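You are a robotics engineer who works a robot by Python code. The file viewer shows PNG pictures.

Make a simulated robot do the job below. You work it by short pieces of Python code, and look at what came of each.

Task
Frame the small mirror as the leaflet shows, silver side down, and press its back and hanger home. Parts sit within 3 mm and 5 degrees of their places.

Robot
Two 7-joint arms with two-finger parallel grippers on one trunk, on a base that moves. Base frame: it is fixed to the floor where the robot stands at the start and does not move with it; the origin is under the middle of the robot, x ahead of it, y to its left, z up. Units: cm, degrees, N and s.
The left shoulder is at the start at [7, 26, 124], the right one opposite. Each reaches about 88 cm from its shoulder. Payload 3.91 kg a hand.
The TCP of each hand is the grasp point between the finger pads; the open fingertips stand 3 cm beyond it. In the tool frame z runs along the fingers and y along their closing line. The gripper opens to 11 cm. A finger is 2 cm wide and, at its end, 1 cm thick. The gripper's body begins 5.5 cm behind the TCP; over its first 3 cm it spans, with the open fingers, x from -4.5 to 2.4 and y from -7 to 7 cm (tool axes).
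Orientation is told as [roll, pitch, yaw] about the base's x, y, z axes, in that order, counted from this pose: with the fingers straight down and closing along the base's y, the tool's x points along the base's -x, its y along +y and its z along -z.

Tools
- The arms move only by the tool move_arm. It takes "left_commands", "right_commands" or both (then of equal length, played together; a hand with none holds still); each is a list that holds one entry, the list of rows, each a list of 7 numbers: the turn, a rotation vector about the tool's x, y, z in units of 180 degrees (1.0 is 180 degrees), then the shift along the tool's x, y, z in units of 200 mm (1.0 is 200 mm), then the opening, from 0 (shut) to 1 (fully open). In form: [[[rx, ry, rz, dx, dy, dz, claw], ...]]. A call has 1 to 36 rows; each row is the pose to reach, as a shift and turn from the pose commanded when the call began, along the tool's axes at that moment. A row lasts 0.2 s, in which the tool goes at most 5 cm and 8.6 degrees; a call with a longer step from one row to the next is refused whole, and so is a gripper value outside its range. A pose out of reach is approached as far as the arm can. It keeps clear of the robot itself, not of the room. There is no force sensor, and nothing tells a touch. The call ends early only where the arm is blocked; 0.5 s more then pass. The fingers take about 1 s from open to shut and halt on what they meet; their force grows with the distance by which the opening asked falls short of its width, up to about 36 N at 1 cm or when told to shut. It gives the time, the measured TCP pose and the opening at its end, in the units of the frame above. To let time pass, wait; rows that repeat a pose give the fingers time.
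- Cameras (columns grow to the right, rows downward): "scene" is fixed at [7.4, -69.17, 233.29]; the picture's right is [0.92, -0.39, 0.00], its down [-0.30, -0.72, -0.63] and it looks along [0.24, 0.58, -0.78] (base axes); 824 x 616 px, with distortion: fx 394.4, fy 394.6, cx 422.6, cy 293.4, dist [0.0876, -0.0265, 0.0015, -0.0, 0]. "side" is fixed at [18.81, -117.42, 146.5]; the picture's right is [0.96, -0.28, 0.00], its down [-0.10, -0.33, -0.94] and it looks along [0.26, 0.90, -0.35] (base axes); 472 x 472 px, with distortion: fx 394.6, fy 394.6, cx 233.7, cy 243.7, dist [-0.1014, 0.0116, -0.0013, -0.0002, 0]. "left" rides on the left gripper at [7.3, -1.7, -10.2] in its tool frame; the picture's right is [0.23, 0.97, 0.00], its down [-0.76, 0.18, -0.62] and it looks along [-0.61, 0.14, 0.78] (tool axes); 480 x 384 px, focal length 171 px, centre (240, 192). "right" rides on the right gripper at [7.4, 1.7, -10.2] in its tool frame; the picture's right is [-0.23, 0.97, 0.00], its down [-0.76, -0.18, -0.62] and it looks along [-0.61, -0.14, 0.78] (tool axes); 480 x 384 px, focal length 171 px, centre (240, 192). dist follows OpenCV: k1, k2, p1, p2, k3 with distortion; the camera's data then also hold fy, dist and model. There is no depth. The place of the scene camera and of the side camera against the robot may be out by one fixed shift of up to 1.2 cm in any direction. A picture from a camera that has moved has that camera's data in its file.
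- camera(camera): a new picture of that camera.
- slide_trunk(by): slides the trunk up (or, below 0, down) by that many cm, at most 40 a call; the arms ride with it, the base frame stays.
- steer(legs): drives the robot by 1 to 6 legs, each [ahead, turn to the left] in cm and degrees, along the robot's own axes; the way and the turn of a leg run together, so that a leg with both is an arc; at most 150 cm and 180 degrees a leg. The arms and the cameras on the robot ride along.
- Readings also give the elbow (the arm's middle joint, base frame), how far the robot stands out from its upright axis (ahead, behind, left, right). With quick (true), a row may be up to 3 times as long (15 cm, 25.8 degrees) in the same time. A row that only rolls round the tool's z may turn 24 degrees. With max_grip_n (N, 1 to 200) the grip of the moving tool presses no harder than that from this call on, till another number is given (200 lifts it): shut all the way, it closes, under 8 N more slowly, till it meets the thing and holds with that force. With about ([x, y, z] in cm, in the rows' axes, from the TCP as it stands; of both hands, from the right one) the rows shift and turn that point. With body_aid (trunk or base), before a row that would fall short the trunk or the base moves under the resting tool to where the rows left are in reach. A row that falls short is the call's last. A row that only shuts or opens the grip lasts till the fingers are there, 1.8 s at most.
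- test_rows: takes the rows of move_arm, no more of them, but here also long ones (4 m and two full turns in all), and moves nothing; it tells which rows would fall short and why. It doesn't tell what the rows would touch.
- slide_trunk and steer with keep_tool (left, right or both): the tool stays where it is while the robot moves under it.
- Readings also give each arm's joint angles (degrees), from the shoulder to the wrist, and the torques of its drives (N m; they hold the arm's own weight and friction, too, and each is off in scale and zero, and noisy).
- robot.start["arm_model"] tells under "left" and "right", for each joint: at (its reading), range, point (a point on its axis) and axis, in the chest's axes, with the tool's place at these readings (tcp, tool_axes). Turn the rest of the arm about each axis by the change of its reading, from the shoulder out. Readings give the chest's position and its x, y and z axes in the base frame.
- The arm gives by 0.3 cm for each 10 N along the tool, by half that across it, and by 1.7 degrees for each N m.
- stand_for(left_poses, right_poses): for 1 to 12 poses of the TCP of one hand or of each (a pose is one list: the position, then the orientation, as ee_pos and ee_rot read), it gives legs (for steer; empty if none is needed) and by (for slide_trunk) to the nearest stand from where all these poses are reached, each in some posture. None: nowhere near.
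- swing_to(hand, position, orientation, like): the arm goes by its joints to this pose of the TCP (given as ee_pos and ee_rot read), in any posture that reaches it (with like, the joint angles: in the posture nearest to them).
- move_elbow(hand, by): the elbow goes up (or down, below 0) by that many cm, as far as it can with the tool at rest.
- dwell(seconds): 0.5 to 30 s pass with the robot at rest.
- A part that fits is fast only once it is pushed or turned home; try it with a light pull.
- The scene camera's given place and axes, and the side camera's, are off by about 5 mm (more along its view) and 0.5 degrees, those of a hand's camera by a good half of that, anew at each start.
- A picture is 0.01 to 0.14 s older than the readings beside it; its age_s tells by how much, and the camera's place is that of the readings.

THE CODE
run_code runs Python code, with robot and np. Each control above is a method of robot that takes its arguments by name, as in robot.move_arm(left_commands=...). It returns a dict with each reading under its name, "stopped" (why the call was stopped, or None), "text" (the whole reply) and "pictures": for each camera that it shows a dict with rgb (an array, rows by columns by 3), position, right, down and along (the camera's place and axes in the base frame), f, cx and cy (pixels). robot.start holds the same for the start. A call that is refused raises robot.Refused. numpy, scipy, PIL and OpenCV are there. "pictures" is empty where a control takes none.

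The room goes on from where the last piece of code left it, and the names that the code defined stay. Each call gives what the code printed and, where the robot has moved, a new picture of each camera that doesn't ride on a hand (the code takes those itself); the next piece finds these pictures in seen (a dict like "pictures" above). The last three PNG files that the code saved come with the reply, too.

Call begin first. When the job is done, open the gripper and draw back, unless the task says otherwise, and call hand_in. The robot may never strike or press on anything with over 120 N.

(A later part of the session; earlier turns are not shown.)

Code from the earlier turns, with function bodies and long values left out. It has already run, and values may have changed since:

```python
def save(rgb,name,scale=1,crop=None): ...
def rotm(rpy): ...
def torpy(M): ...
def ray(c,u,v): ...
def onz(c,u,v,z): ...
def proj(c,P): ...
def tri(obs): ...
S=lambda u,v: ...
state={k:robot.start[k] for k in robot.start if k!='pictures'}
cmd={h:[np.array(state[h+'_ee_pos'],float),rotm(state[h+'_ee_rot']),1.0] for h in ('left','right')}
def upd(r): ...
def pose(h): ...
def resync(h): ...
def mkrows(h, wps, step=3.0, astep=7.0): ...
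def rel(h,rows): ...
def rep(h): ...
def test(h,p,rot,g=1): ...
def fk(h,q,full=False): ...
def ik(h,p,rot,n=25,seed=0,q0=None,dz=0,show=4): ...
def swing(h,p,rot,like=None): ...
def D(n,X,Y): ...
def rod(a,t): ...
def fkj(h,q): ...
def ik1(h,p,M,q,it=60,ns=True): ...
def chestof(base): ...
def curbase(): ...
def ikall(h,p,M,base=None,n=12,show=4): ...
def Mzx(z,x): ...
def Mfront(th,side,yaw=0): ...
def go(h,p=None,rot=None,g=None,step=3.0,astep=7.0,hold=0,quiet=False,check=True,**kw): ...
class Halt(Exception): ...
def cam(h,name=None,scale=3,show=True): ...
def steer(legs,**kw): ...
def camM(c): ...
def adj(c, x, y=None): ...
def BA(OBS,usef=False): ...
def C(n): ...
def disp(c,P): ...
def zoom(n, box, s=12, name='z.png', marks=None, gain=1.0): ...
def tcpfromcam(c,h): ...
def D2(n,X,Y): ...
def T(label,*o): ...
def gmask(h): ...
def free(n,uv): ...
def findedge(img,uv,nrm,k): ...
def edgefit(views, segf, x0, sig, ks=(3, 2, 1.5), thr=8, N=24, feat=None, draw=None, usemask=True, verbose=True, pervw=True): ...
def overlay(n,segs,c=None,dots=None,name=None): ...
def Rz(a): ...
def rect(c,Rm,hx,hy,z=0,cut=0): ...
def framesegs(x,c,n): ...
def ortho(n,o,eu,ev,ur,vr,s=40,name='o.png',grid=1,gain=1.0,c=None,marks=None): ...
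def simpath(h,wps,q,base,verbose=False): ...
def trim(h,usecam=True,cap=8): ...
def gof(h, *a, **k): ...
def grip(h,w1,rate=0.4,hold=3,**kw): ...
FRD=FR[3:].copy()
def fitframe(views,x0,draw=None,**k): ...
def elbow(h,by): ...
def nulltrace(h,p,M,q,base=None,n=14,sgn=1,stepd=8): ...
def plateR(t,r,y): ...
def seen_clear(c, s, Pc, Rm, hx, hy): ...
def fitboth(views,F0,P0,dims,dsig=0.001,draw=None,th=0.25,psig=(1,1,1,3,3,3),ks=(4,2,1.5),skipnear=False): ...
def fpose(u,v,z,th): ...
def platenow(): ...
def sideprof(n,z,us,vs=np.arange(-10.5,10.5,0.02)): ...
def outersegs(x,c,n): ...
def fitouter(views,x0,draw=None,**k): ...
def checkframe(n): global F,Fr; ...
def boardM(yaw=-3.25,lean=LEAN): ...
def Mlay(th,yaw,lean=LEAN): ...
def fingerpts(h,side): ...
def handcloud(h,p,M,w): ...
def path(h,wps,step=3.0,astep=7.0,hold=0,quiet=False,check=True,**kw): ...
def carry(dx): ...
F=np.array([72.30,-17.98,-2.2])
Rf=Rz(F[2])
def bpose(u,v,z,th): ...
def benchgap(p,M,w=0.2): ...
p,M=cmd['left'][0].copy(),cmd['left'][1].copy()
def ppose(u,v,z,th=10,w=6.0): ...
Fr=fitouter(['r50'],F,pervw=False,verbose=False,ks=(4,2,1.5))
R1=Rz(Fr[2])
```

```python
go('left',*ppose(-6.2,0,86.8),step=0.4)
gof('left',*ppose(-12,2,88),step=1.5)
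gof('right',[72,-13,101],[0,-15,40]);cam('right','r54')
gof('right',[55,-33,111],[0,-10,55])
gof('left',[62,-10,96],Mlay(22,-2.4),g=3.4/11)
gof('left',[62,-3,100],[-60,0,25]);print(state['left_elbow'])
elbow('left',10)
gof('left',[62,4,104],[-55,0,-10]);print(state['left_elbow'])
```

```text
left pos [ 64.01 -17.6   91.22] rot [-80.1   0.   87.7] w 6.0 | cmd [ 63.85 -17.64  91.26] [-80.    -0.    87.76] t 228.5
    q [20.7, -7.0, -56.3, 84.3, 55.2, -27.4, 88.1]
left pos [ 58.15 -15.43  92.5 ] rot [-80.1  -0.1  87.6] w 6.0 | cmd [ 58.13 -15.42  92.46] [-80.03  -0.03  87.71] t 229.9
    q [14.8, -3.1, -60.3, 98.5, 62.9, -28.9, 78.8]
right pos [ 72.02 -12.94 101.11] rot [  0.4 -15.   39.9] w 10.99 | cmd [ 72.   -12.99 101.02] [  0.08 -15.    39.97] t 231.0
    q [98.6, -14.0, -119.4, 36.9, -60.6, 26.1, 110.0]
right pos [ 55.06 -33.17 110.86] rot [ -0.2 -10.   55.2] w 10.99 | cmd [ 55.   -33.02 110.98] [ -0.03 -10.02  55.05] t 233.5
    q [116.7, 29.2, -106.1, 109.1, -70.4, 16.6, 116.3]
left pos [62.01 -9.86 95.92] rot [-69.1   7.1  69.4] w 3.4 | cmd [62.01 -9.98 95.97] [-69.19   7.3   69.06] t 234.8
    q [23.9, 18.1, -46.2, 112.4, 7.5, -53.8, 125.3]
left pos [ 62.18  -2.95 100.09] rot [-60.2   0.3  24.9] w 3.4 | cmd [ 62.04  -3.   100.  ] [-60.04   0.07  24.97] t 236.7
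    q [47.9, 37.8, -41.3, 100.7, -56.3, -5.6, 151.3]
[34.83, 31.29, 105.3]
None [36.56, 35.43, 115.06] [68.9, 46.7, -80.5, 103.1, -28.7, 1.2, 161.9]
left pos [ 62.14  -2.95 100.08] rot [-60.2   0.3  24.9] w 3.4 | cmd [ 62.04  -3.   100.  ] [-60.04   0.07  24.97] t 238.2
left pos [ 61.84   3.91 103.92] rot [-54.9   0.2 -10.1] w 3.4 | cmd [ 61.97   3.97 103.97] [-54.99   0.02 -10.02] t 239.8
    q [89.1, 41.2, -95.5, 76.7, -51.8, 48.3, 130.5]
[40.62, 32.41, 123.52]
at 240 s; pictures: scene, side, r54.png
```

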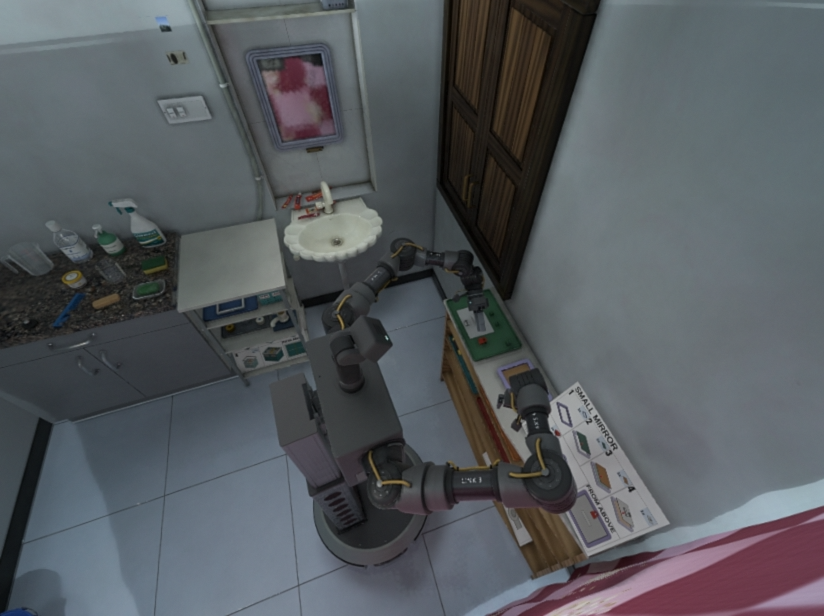

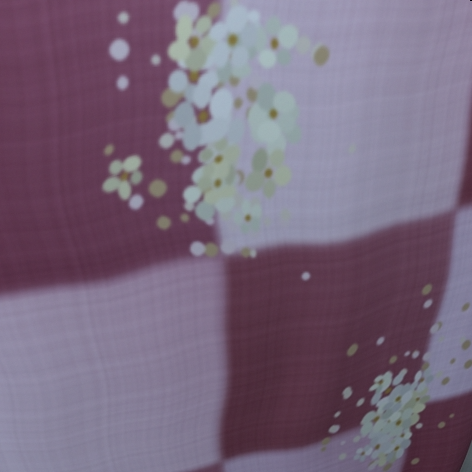

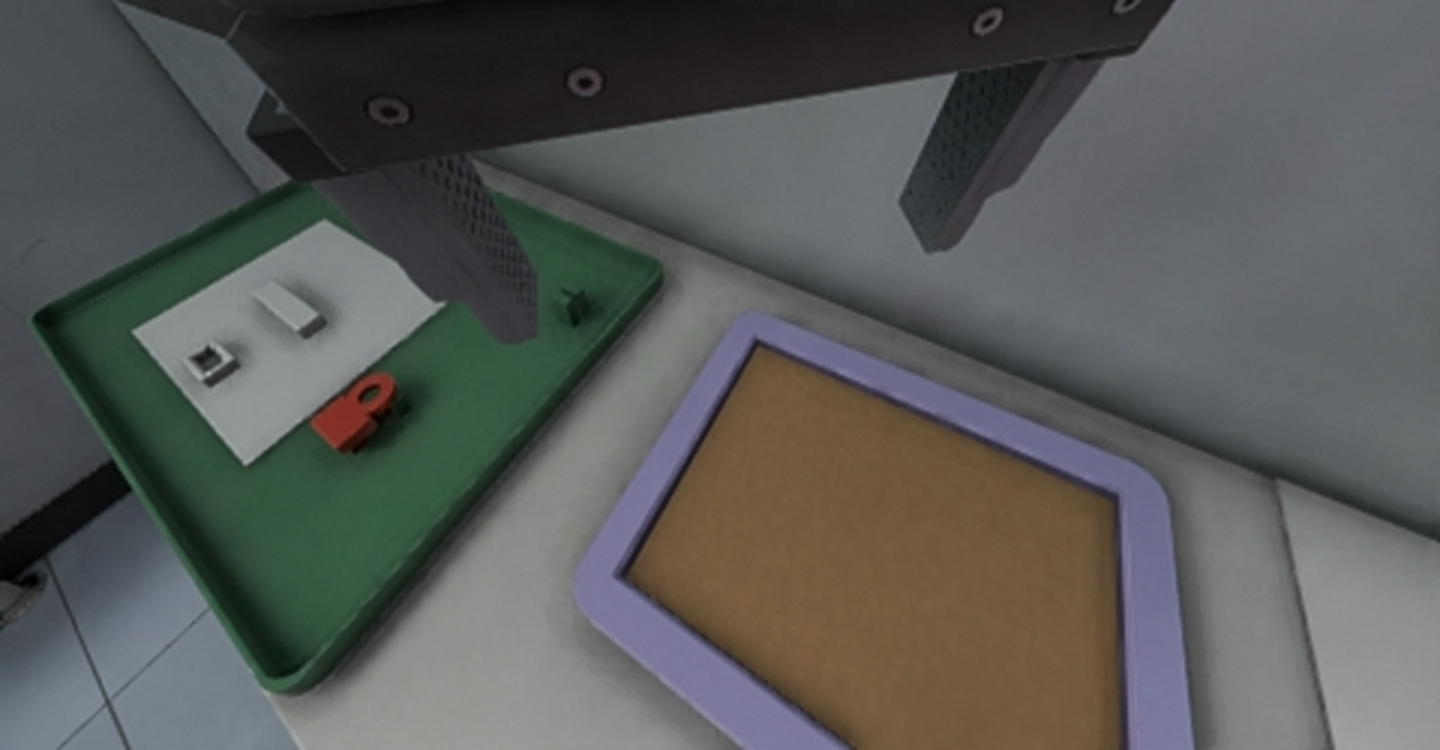

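```python
gof('left',[60,10,107],[0,0,-30])
W=[([68,14,100],rotm([0,0,-30])),([68,14,100],rotm([0,0,-150])),([68.7,17,88],rotm([0,0,-274])),([68,10,95],rotm([0,0,-274])),([69,0,95],rotm([0,0,-183])),([72.3,-18,95],rotm([0,0,-92])),([72.3,-18,88],rotm([0,0,-92])),([65,6,95],rotm([0,0,-4])),([65,6,88],rotm([0,0,-4])),([76.5,-18,95],rotm([0,0,-2])),([76.5,-18,89],rotm([0,0,-2]))]
for bx in (14,17,20,23):
    for z in (120,126,132): print(bx,z,simpath('left',W,[110,30,-120,90,-65,20,120],[bx,-16,0,z]))
```

```text
left pos [ 59.9   10.04 107.14] rot [ -0.2  -0.2 -29.7] w 3.4 | cmd [ 59.98  10.01 107.03] [ -0.05  -0.03 -29.94] t 242.8
    q [116.7, 28.0, -121.1, 92.5, -71.0, 22.7, 122.1]
14 120 ([18, 18, 20, 20, 11, 11, 9, 10, 5, 4], array([  94.,  -19., -129.,   37.,  -66.,   34.,  150.]))
14 126 ([19, 20, 21, 21, 11, 9, 11, 13, 4, 1], array([  86.,  -22., -137.,   29.,  -60.,   36.,  151.]))
14 132 ([21, 22, 22, 22, 10, 6, 15, 18, 1, -3], array([  79.,  -23., -147.,   22.,  -46.,   45.,  162.]))
17 120 ([18, 18, 20, 21, 14, 13, 4, 5, 5, 10], array([  95.,  -13., -117.,   51.,  -70.,   21.,  155.]))
17 126 ([19, 20, 21, 21, 14, 12, 6, 8, 8, 8], array([  87.,  -15., -118.,   44.,  -69.,   17.,  150.]))
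17 132 ([21, 21, 22, 22, 13, 11, 10, 14, 8, 4], array([  79.,  -19., -124.,   31.,  -64.,   20.,  146.]))
20 120 ([18, 18, 19, 21, 16, 15, -1, 0, 0, 9], array([  94.,   -9., -112.,   63.,  -72.,   14.,  161.]))
20 126 ([19, 19, 21, 21, 15, 14, 1, 3, 3, 13], array([  87.,  -10., -111.,   57.,  -71.,    9.,  157.]))
20 132 ([21, 21, 22, 22, 15, 13, 5, 9, 8, 10], array([  79.,  -13., -112.,   46.,  -69.,    5.,  150.]))
23 120 ([18, 18, 19, 21, 17, 16, -3, -2, -2, 3], array([  94.,   -6., -107.,   73.,  -74.,    9.,  167.]))
23 126 ([19, 19, 20, 21, 16, 15, -2, -1, -1, 7], array([  86.,   -7., -108.,   67.,  -73.,    3.,  163.]))
23 132 ([20, 21, 21, 22, 16, 15, 0, 4, 3, 12], array([  78.,   -9., -108.,   58.,  -70.,   -2.,  156.]))
at 243 s; pictures: scene, side
```

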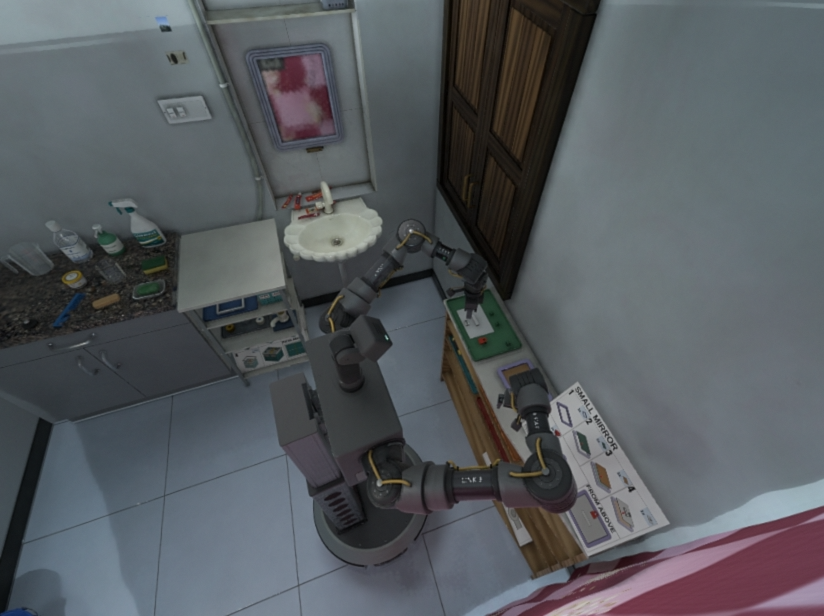

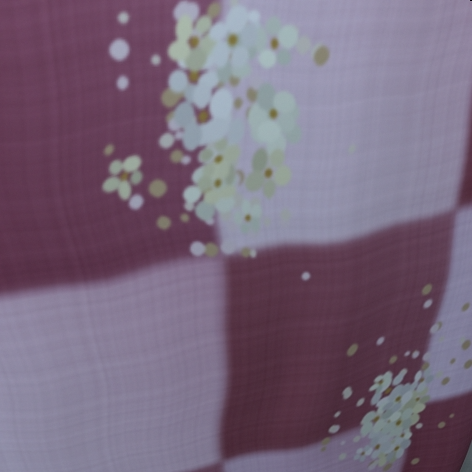

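```python
gof('right',[46,-33,113],[0,-5,60]);print(state['right_elbow'])
gof('left',[54,14,105],[0,0,-30])
carry(14.5)
gof('left',[70,17,98],[0,-8,-20]);cam('left','l39')
gof('left',[69,13,97],[0,-5,-95]);cam('left','l40',show=False)
gof('left',[67,15,99],[0,0,-180]);cam('left','l41',show=False)
gof('left',[68.7,19,97],[0,-5,-274]);cam('left','l42');
```

```text
right pos [ 45.93 -32.88 112.92] rot [ 0.  -4.7 59.9] w 10.99 | cmd [ 45.99 -32.96 112.96] [ 0.   -4.95 59.97] t 244.8
    q [124.5, 29.2, -105.9, 126.4, -69.1, 21.9, 128.4]
[38.91, -57.95, 143.65]
left pos [ 53.88  14.09 104.92] rot [ -0.2  -0.2 -29.7] w 3.4 | cmd [ 53.98  14.03 104.99] [ -0.04  -0.04 -29.94] t 246.7
    q [117.2, 38.8, -120.2, 108.4, -71.4, 16.0, 126.9]
None [17.74, -15.97, -0.2]
left pos [ 68.63  13.98 104.81] rot [ -0.2  -0.1 -29.7] w 3.4 | cmd [ 68.64  13.99 104.86] [ -0.18  -0.07 -29.78] t 248.5
right pos [ 60.8  -32.95 112.92] rot [ 0.1 -4.8 59.9] w 10.99 | cmd [ 60.78 -32.88 112.94] [ 0.09 -4.77 59.89] t 248.5
left pos [70.15 16.93 98.08] rot [  0.   -8.1 -19.9] w 3.4 | cmd [70.03 16.97 98.06] [  0.01  -8.03 -19.98] t 250.4
    q [108.3, 45.6, -120.7, 108.5, -63.5, 1.4, 131.1]
left pos [68.93 13.   96.95] rot [  0.   -5.2 -95.2] w 3.4 | cmd [68.99 13.   96.99] [  0.02  -5.06 -95.06] t 253.0
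    q [108.4, 39.2, -124.0, 105.7, -60.5, 10.3, 59.6]
left pos [66.86 14.99 98.96] rot [ -0.1   0.  179.9] w 3.4 | cmd [66.95 14.99 98.99] [ -0.02   0.   179.98] t 256.1
    q [112.4, 40.2, -124.8, 111.4, -65.7, 8.8, -22.1]
left pos [68.61 19.07 97.14] rot [ 0.  -5.  85.8] w 3.4 | cmd [68.68 19.01 97.01] [-0.   -4.99 85.94] t 259.5
    q [111.1, 39.7, -128.9, 105.5, -66.1, 6.4, -122.2]
at 259 s; pictures: scene, side, l39.png, l42.png
```

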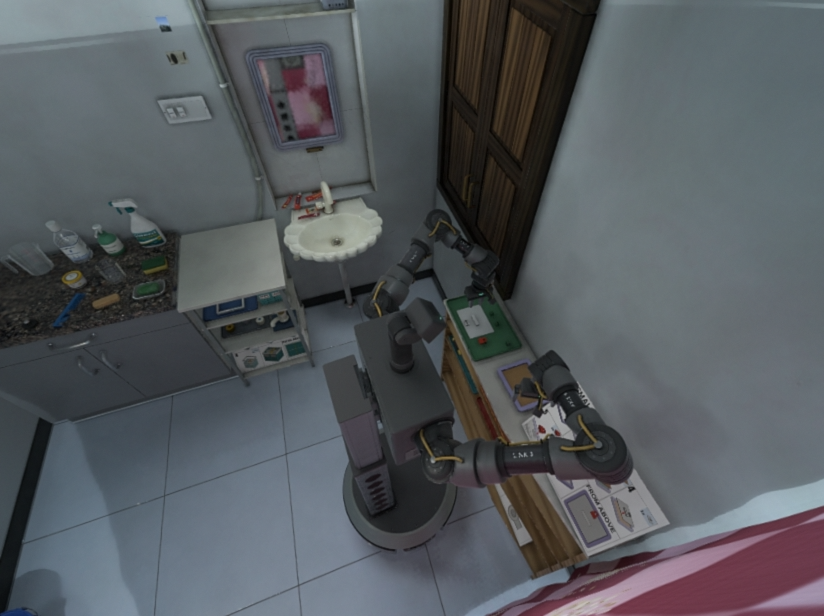

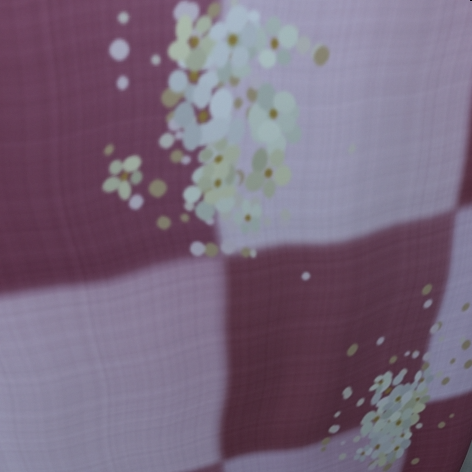

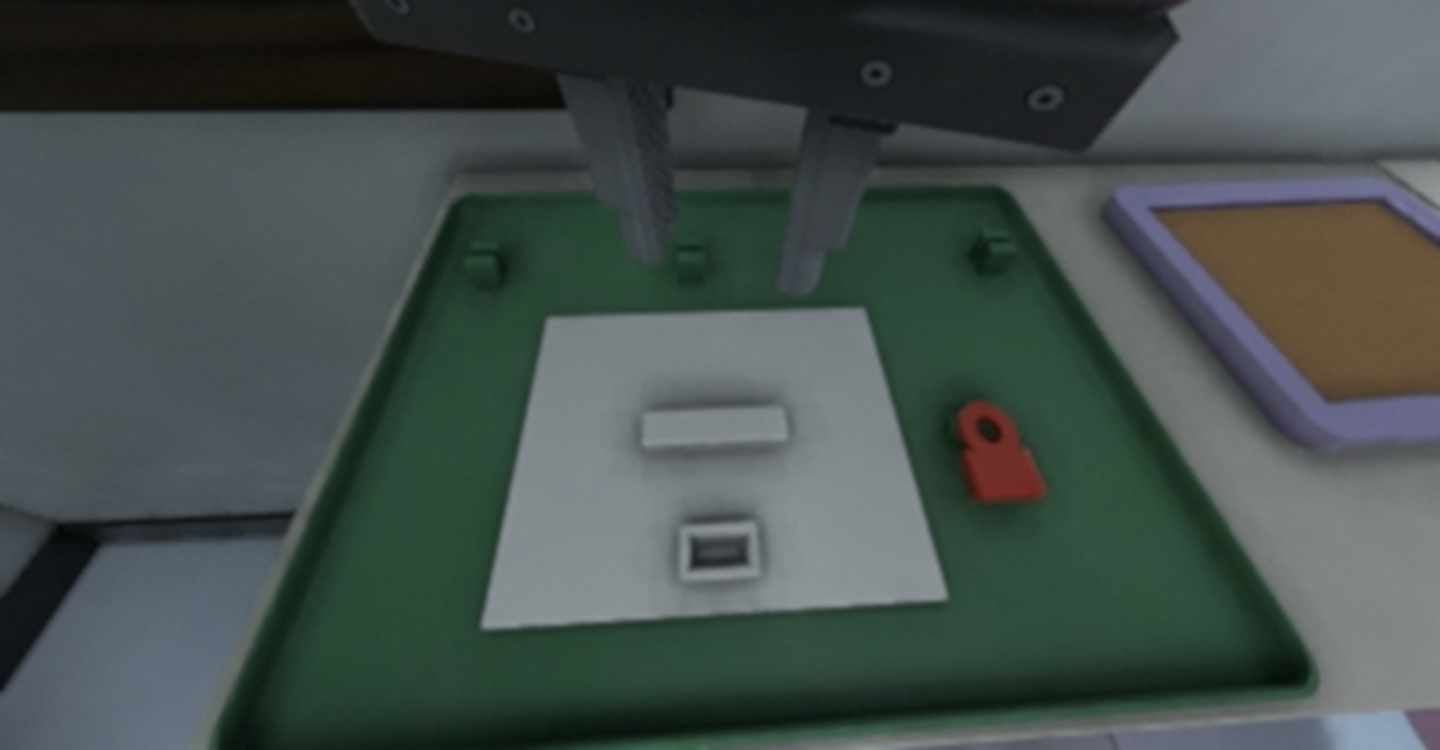

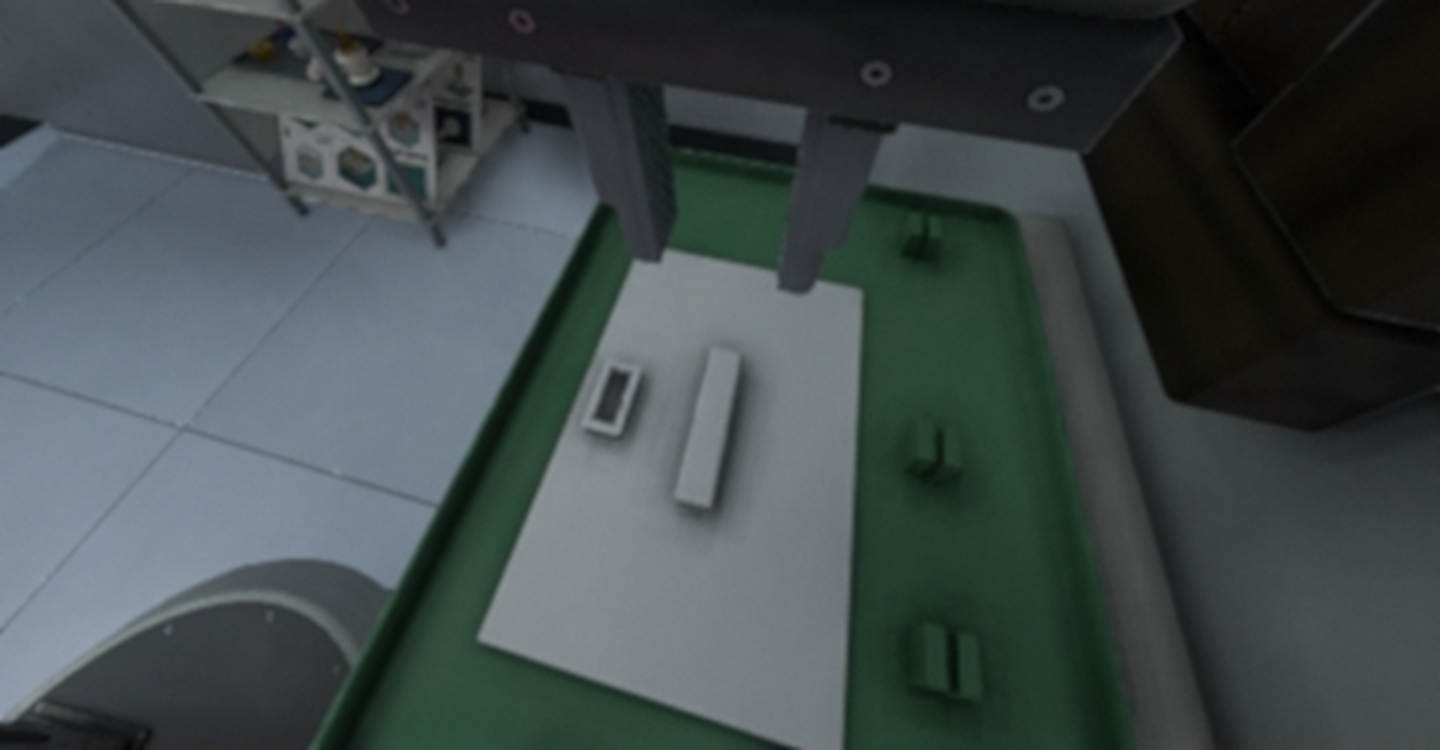

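```python
def backsegs(x,c,n):
    cx,cy,yaw,z,A,B,hh,ha,hb,su,sh,sa,sb=x[:13];Rm=Rz(yaw);o=np.array([cx,cy,z]);out=rect(o,Rm,A,B,0,0.3)
    for s in rect(o,Rm,ha,hb,hh,0.15)+rect(o+Rm[:,0]*su,Rm,sa,sb,sh,0.15): out.append(s if (c['position']-s[0])@s[2]<0.8 else None)
    return out
BK=edgefit(['l39','l40','l41','l42'],backsegs,[68.8,17.05,-3.7,84.75,5.8,8.0,1.2,0.65,2.7,-4.0,0.8,0.9,1.3],[1,1,2,.5,.2,.2,.4,.2,.4,.4,.3,.2,.2],ks=(4,3,2,1.5),draw=['l40','l41','l42'],usemask=False,thr=6)
for n in ['l39','l40','l41','l42']:
    print(n,edgefit([n],lambda x,c,n_:backsegs(np.r_[x,BK[4:]],c,n_)[:4],BK[:4],[1,1,2,1],usemask=False,pervw=False,verbose=False))
```

```text
n 825 med px 0.11 
 x [68.71 17.03 -3.88 84.58  5.88  8.09  0.89  0.69  2.97 -3.88  0.72  0.8   1.04] 
 sd [0.04 0.04 0.07 0.14 0.03 0.05 0.04 0.01 0.02 0.02 0.06 0.02 0.01]
l39 [68.71 17.09 -3.78 84.72]
l40 [68.81 17.02 -3.77 84.51]
l41 [68.66 17.02 -3.8  84.6 ]
l42 [68.7  16.99 -4.01 84.5 ]
at 259 s; pictures: l40_o.png, l41_o.png, l42_o.png
```

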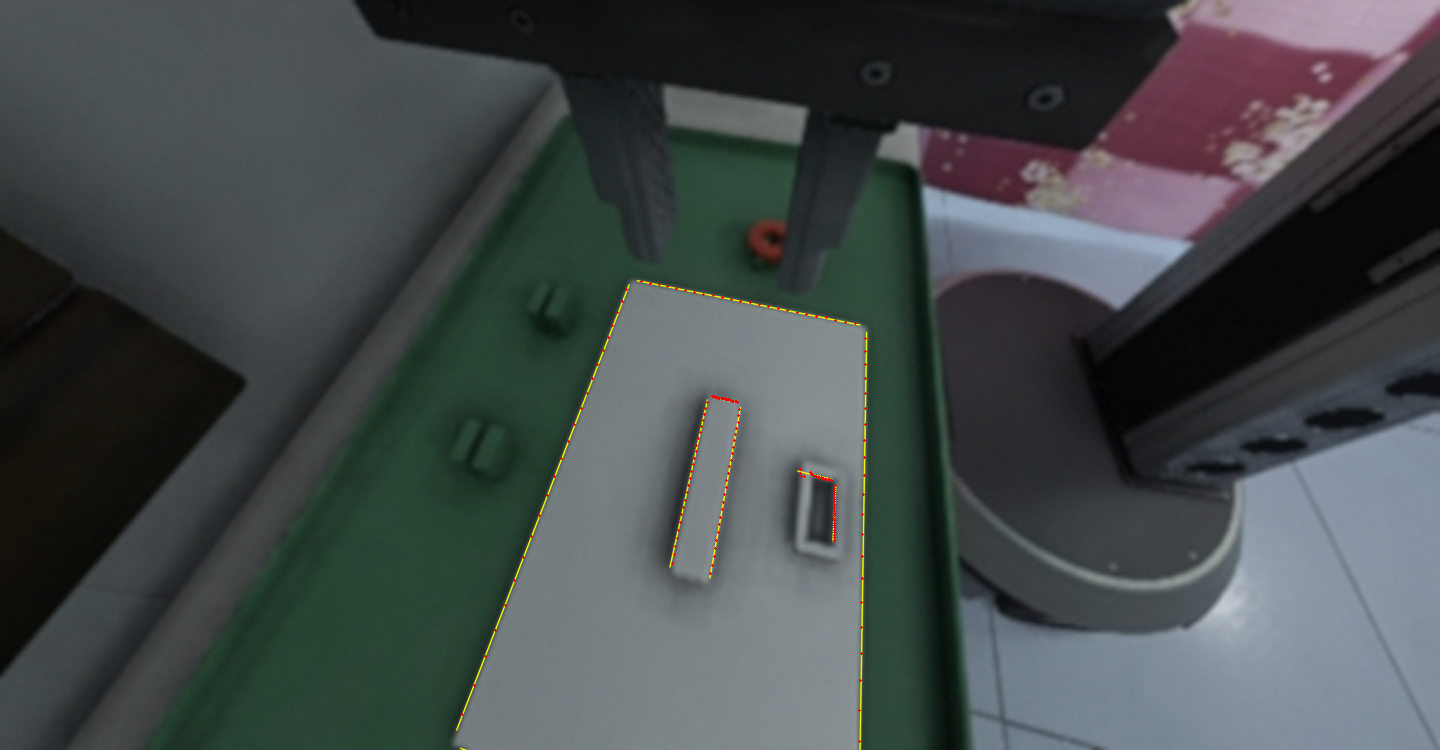

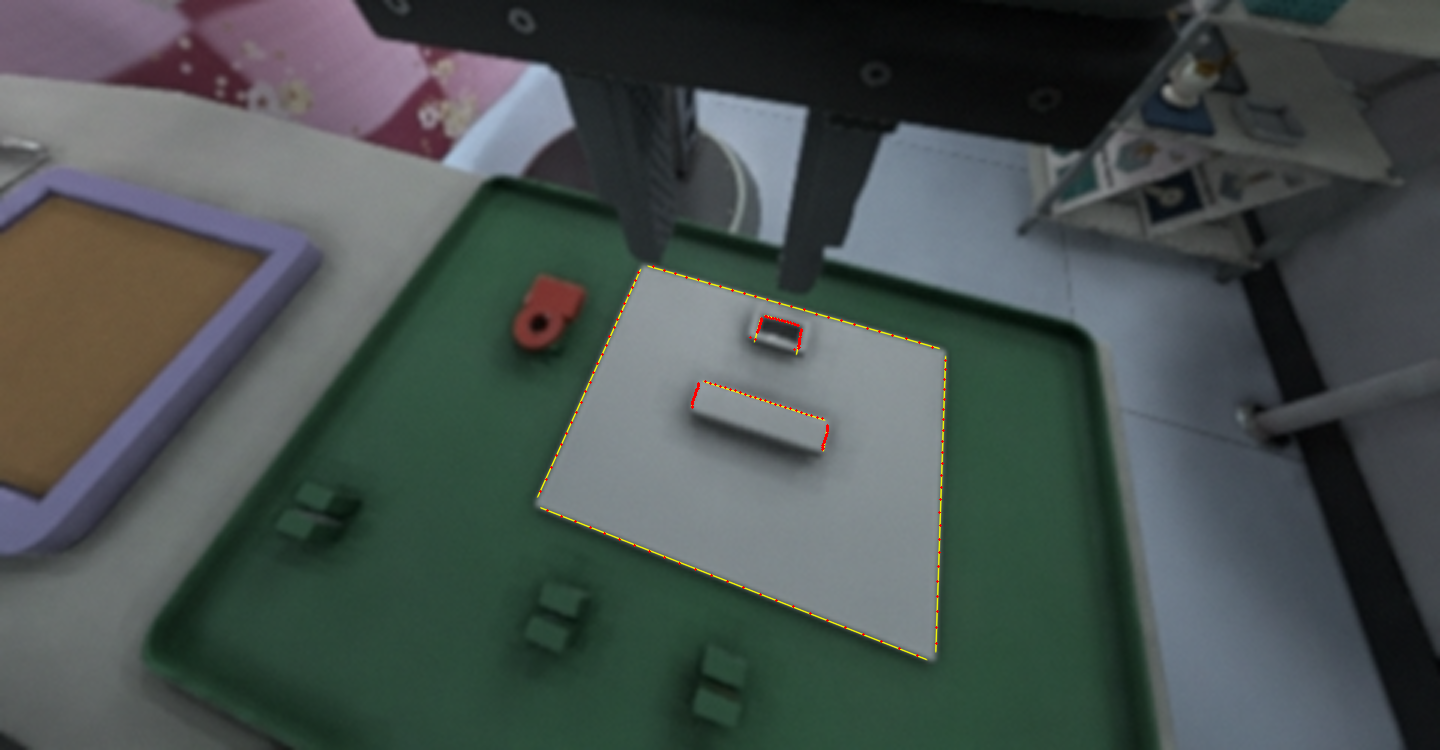

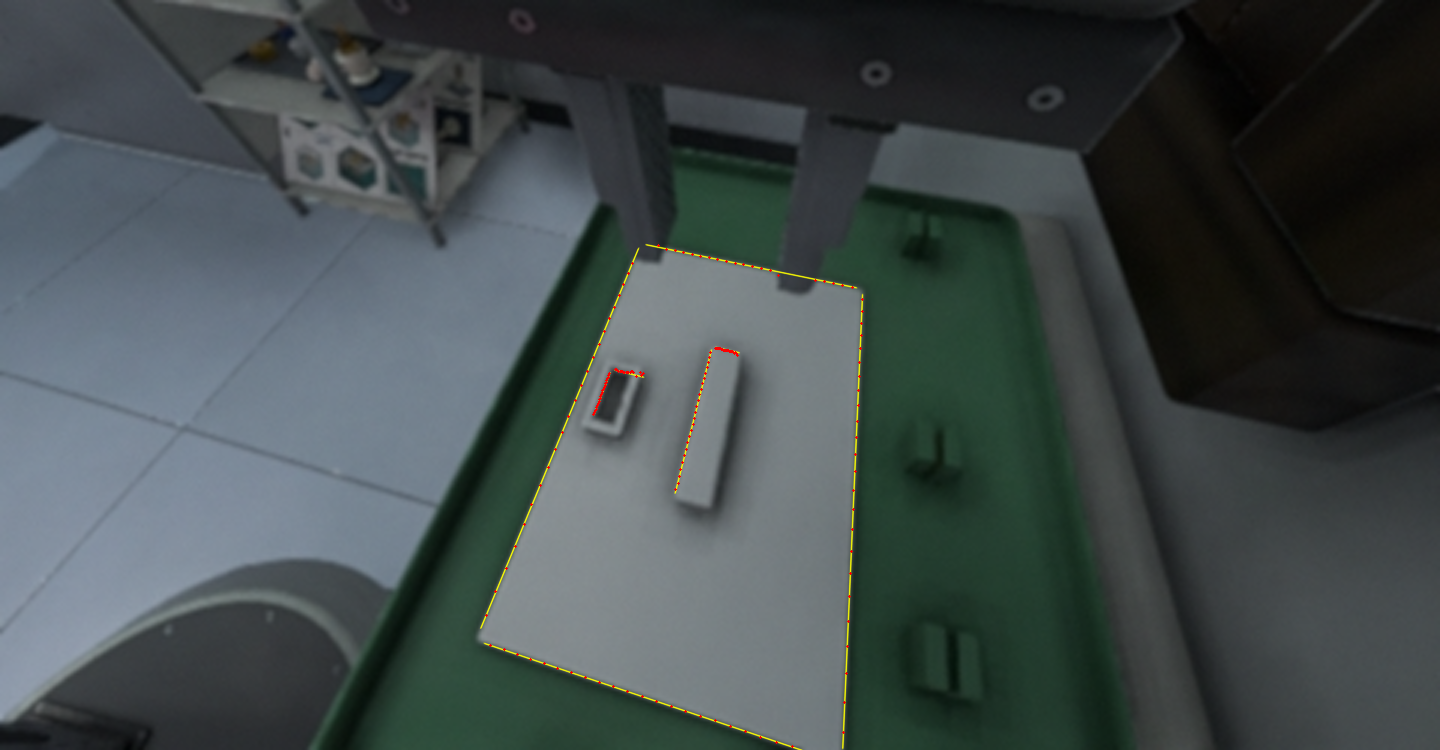

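```python
MK=rotm([0,0,90-3.85])
gof('left',[68.71,17.03,91],MK,step=1.5)
gof('left',[68.71,17.03,88.6],MK,step=0.6)
go('left',[68.71,17.03,87.97],MK,step=0.2)
cam('left','l43',show=False)
grip('left',0.0,rate=0.4,max_grip_n=200);cam('left','l44')
go('left',[68.71,17.03,93],MK,step=0.7);cam('left','l45');
```

```text
left pos [68.69 17.1  91.02] rot [ 0.1  0.  86. ] w 3.4 | cmd [68.69 17.04 91.  ] [ 0.01 -0.   86.12] t 261.0
    q [100.1, 40.8, -123.6, 101.8, -62.1, 2.1, -124.7]
left pos [68.65 17.01 88.53] rot [ 0.1  0.  86.1] w 3.4 | cmd [68.69 17.03 88.59] [ 0.01 -0.   86.14] t 262.1
    q [97.1, 40.2, -124.0, 99.7, -60.2, 0.5, -125.8]
left pos [68.65 17.   88.04] rot [ 0.1 -0.1 86. ] w 3.4 | cmd [68.71 17.03 87.97] [ 0.    0.   86.15] t 263.3
    q [96.3, 40.0, -124.1, 99.1, -59.6, 0.2, -126.2]
left pos [68.61 17.   88.06] rot [ 0.  -0.1 86.3] w 1.28 | cmd [68.71 17.03 87.97] [ 0.    0.   86.15] t 266.4
left pos [68.6  17.05 93.16] rot [ 0.  -0.1 86.3] w 1.28 | cmd [68.71 17.03 93.  ] [ 0.    0.   86.15] t 268.5
    q [102.1, 41.4, -122.2, 102.9, -64.6, 3.6, -123.9]
at 269 s; pictures: scene, side, l44.png, l45.png
```

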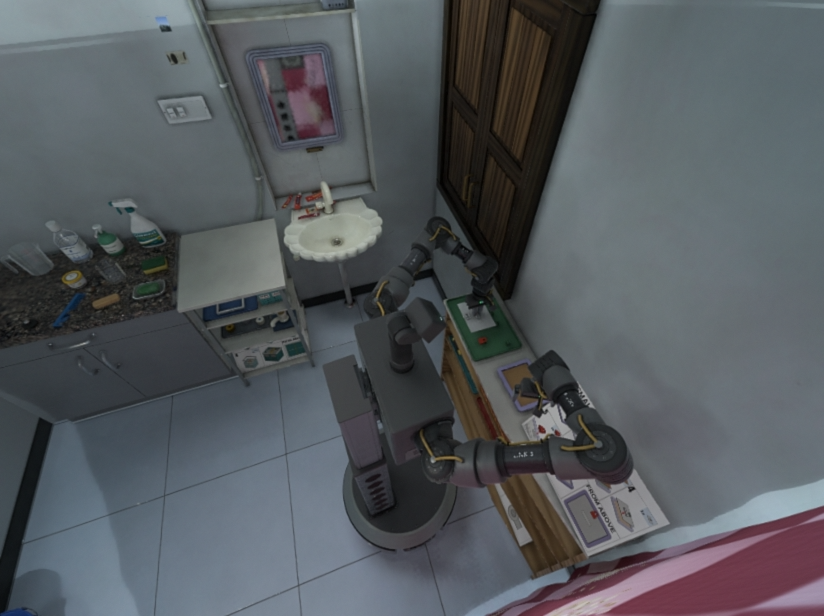

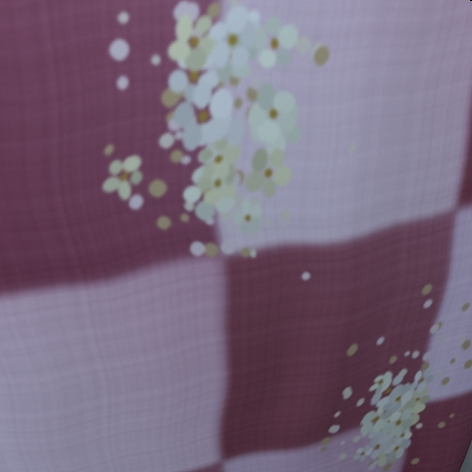

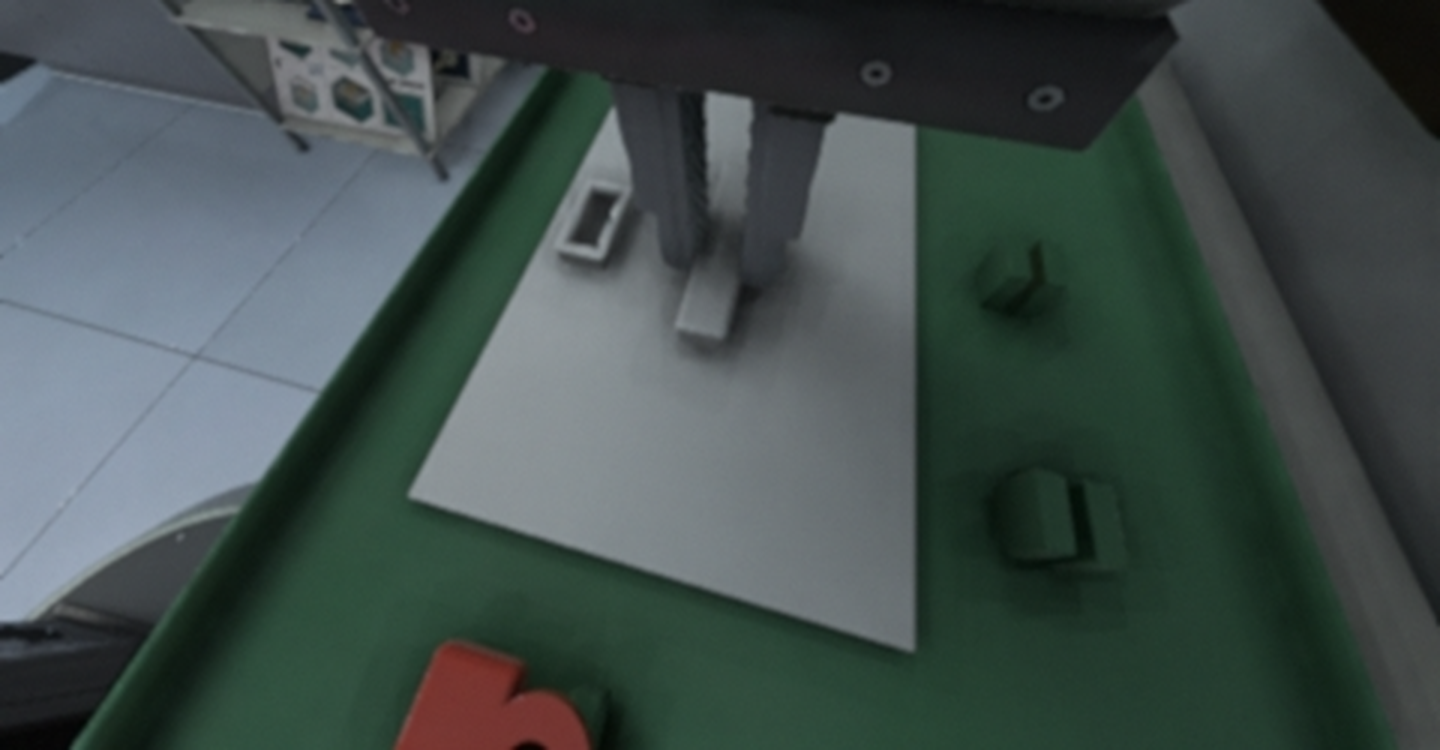

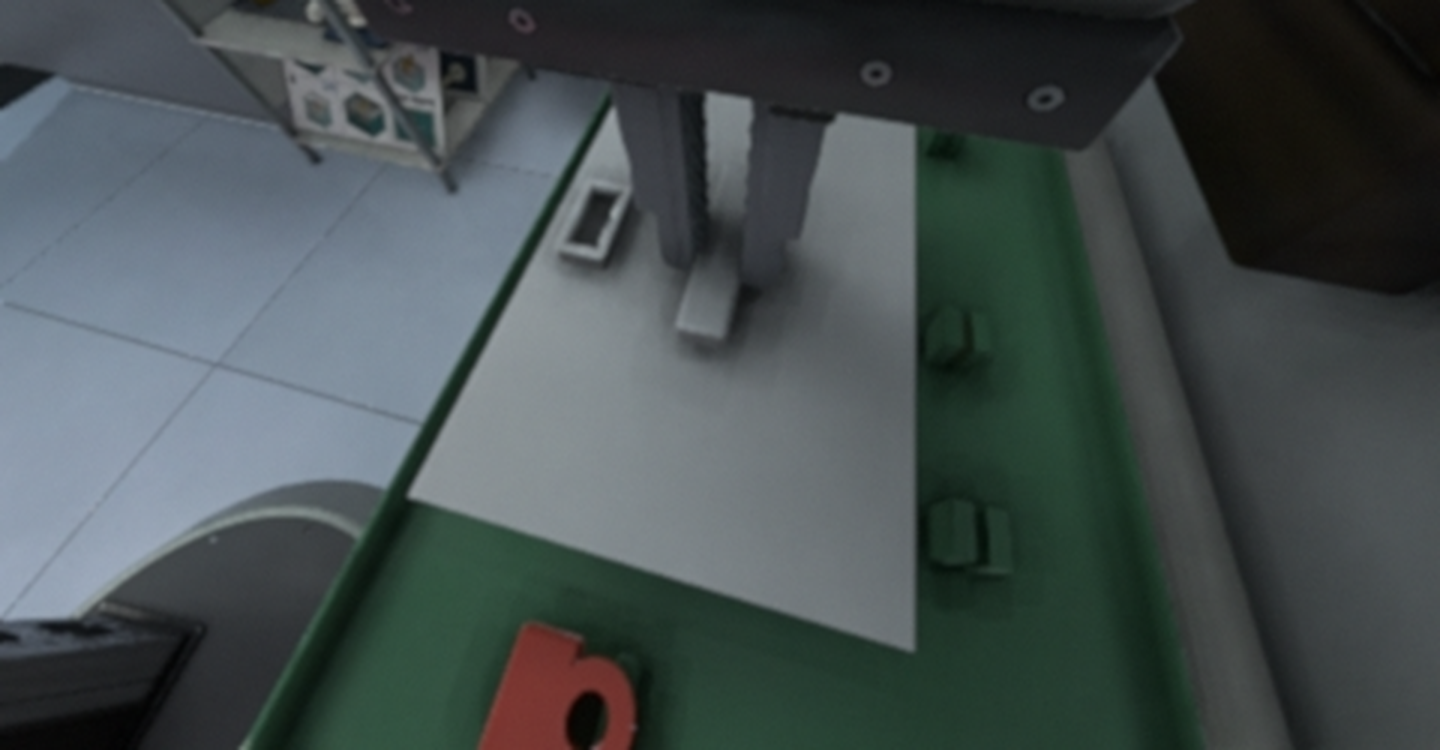

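```python
gof('left',[68,6,95],MK,step=2)
gof('left',[68,2,95],[0,0,177],step=2,astep=7)
gof('left',[69,-4,95],[0,0,-92.2],step=2,astep=7)
gof('left',[F[0],F[1],93],[0,0,-92.2],step=2);cam('left','l46',show=False)
gof('left',[F[0],F[1],90.2],[0,0,-92.2],step=0.8);cam('left','l47')
print(state['left_elbow'])
gof('right',[59,-27,100],[0,-30,45]);cam('right','r55');print(state['right_elbow'])
```

```text
left pos [68.01  5.87 95.02] rot [ 0.  -0.1 86.3] w 1.28 | cmd [68.    5.99 95.01] [-0.01 -0.03 86.18] t 270.2
    q [102.2, 28.8, -117.3, 106.7, -66.7, 4.3, -107.4]
left pos [68.05  1.98 94.96] rot [  0.1  -0.1 177.1] w 1.28 | cmd [68.01  1.99 95.  ] [  0.04  -0.02 177.03] t 273.2
    q [98.7, 24.4, -111.1, 104.6, -71.0, 3.4, -13.5]
left pos [68.97 -4.05 94.94] rot [ -0.2  -0.1 -92.3] w 1.28 | cmd [69.01 -4.01 94.99] [ -0.03  -0.02 -92.22] t 276.3
    q [99.1, 15.2, -111.9, 98.7, -69.4, 6.0, 80.7]
left pos [ 72.31 -17.91  93.  ] rot [ -0.2  -0.1 -92.4] w 1.28 | cmd [ 72.3  -17.95  93.02] [ -0.04  -0.01 -92.24] t 278.5
    q [95.5, -7.4, -113.1, 70.3, -69.2, 13.1, 76.7]
left pos [ 72.41 -17.92  90.17] rot [ -0.2  -0.1 -92.4] w 1.28 | cmd [ 72.34 -17.96  90.19] [ -0.04  -0.01 -92.26] t 279.7
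    q [92.5, -8.1, -114.5, 68.0, -67.6, 11.5, 75.5]
[61.88, 2.04, 124.77]
right pos [ 58.89 -27.11 100.17] rot [ -0.2 -30.   45.1] w 10.99 | cmd [ 58.91 -27.02 100.05] [ -0.09 -30.    45.08] t 281.9
    q [102.3, 27.3, -109.5, 141.4, -59.6, -31.0, 152.3]
[58.87, -56.7, 131.15]
at 282 s; pictures: scene, side, l47.png, r55.png
```

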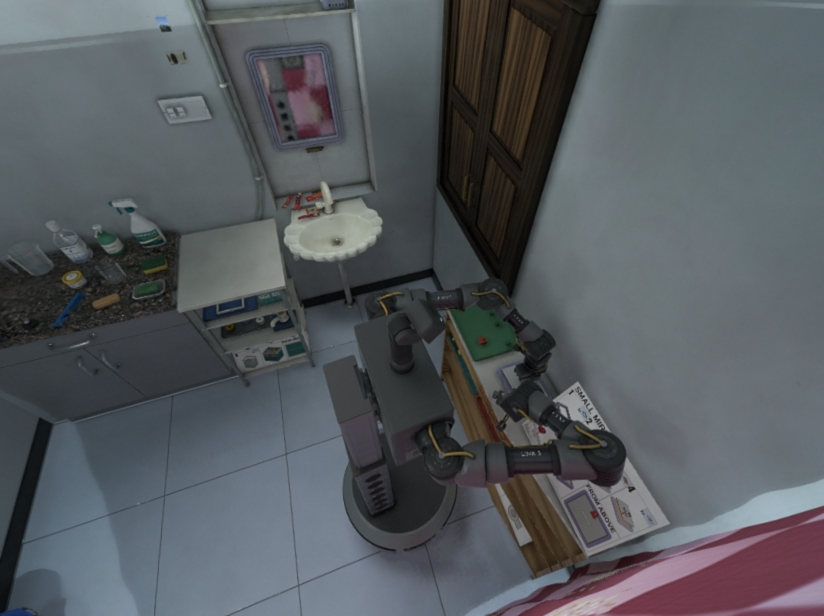

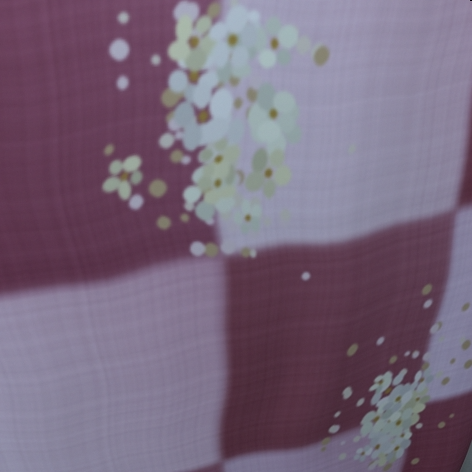

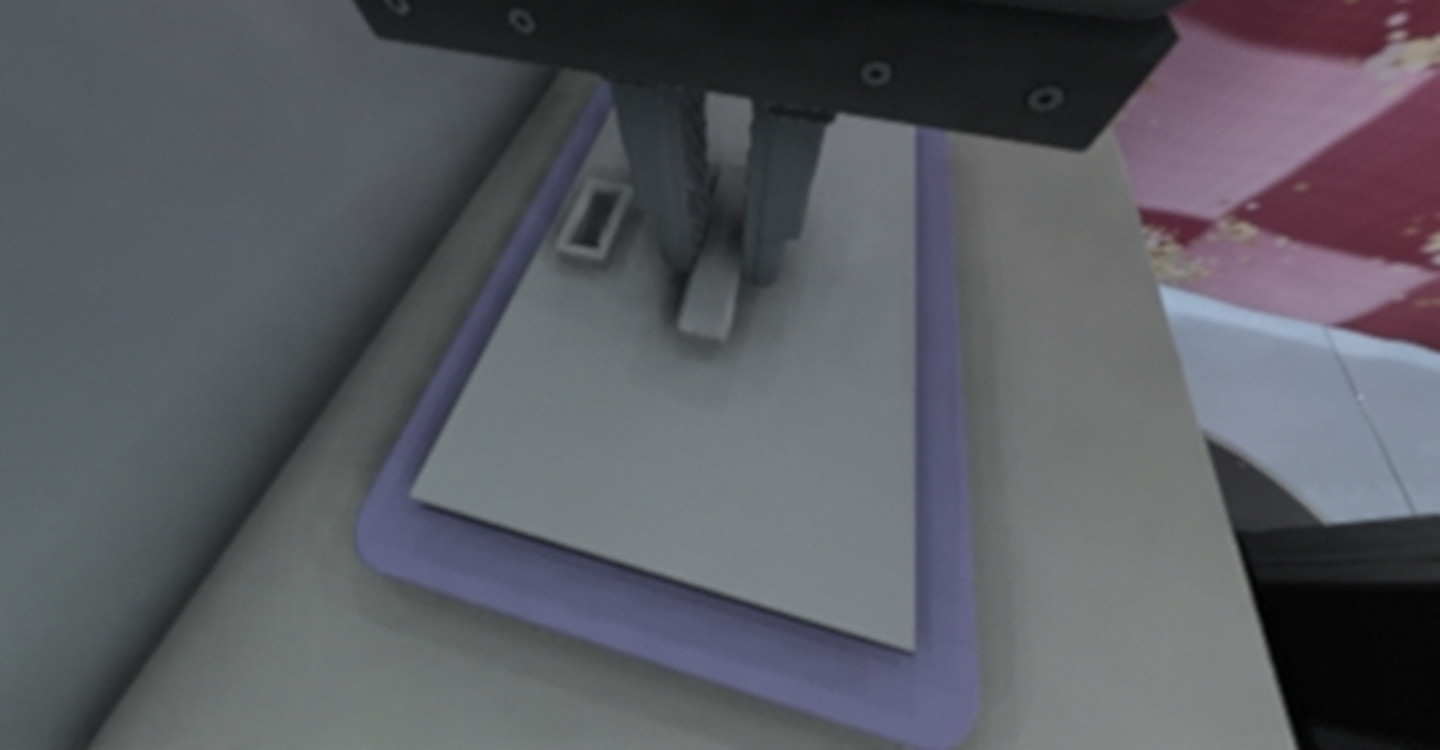

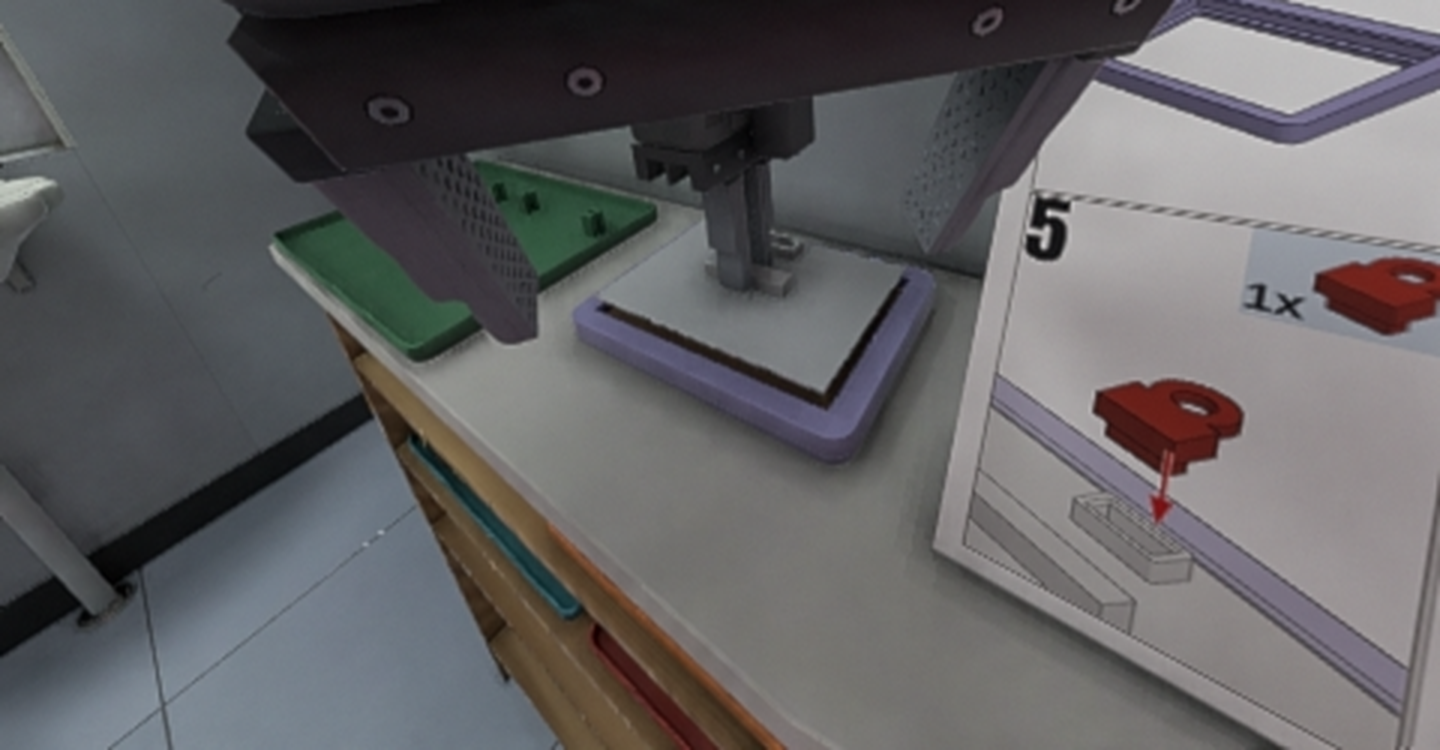

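```python
gof('left',[F[0],F[1],89.7],[0,0,-92.2],step=0.3);cam('left','l48',show=False)
def relback(n,zp,draw=True):
    def segs(x,c,n_):
        fr=rect([x[0],x[1],x[3]],Rz(x[2]),FRD[1],FRD[2],0,1.4);pl=rect([x[4],x[5],x[7]],Rz(x[6]),5.8,8.0,0,0.4)
        half=lambda s:(s[0]+0.35*(s[1]-s[0]),s[1])
        return [half(fr[0]),half(fr[1]),fr[2],half(pl[0]),half(pl[1]),pl[2]]
    p=cmd['left'][0]
    x=edgefit([n],segs,[F[0],F[1],F[2],85.9,p[0],p[1],torpy(cmd['left'][1])[2]+90,zp],[1,1,2,.3,1,1,2,.3],usemask=False,pervw=False,draw=[n] if draw else None,ks=(3,2,1.5),feat=lambda a:np.stack([a[...,2]-a[...,1],a[...,2]-a[...,0]],-1)*2)
    print('back minus frame (u,v,yaw,z)',(Rz(x[2]).T@np.r_[x[4:6]-x[:2],0])[:2],x[6]-x[2],x[7]-x[3]);return x
x=relback('l48',86.4)
ortho('l48',[x[0],x[1],86.1],-Rf[:,1],-Rf[:,0],(-10.5,4),(-8.5,8.5),50,'o.png',grid=1,gain=1.5);
```

```text
left pos [ 72.3  -17.9   89.55] rot [ -0.1   0.  -91.8] w 1.28 | cmd [ 72.31 -17.94  89.68] [ -0.01   0.01 -92.11] t 283.0
    q [91.8, -8.2, -114.7, 67.6, -67.4, 11.1, 75.9]
n 96 med px 0.08 
 x [ 72.36 -17.97  -2.19  86.    72.29 -17.94  -2.04  86.48] 
 sd [0.04 1.   0.15 0.02 0.04 1.   0.15 0.02]
back minus frame (u,v,yaw,z) [-0.07  0.03] 0.15064393442467283 0.4801794823343357
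at 283 s; pictures: scene, side, l48_o.png, o.png
```

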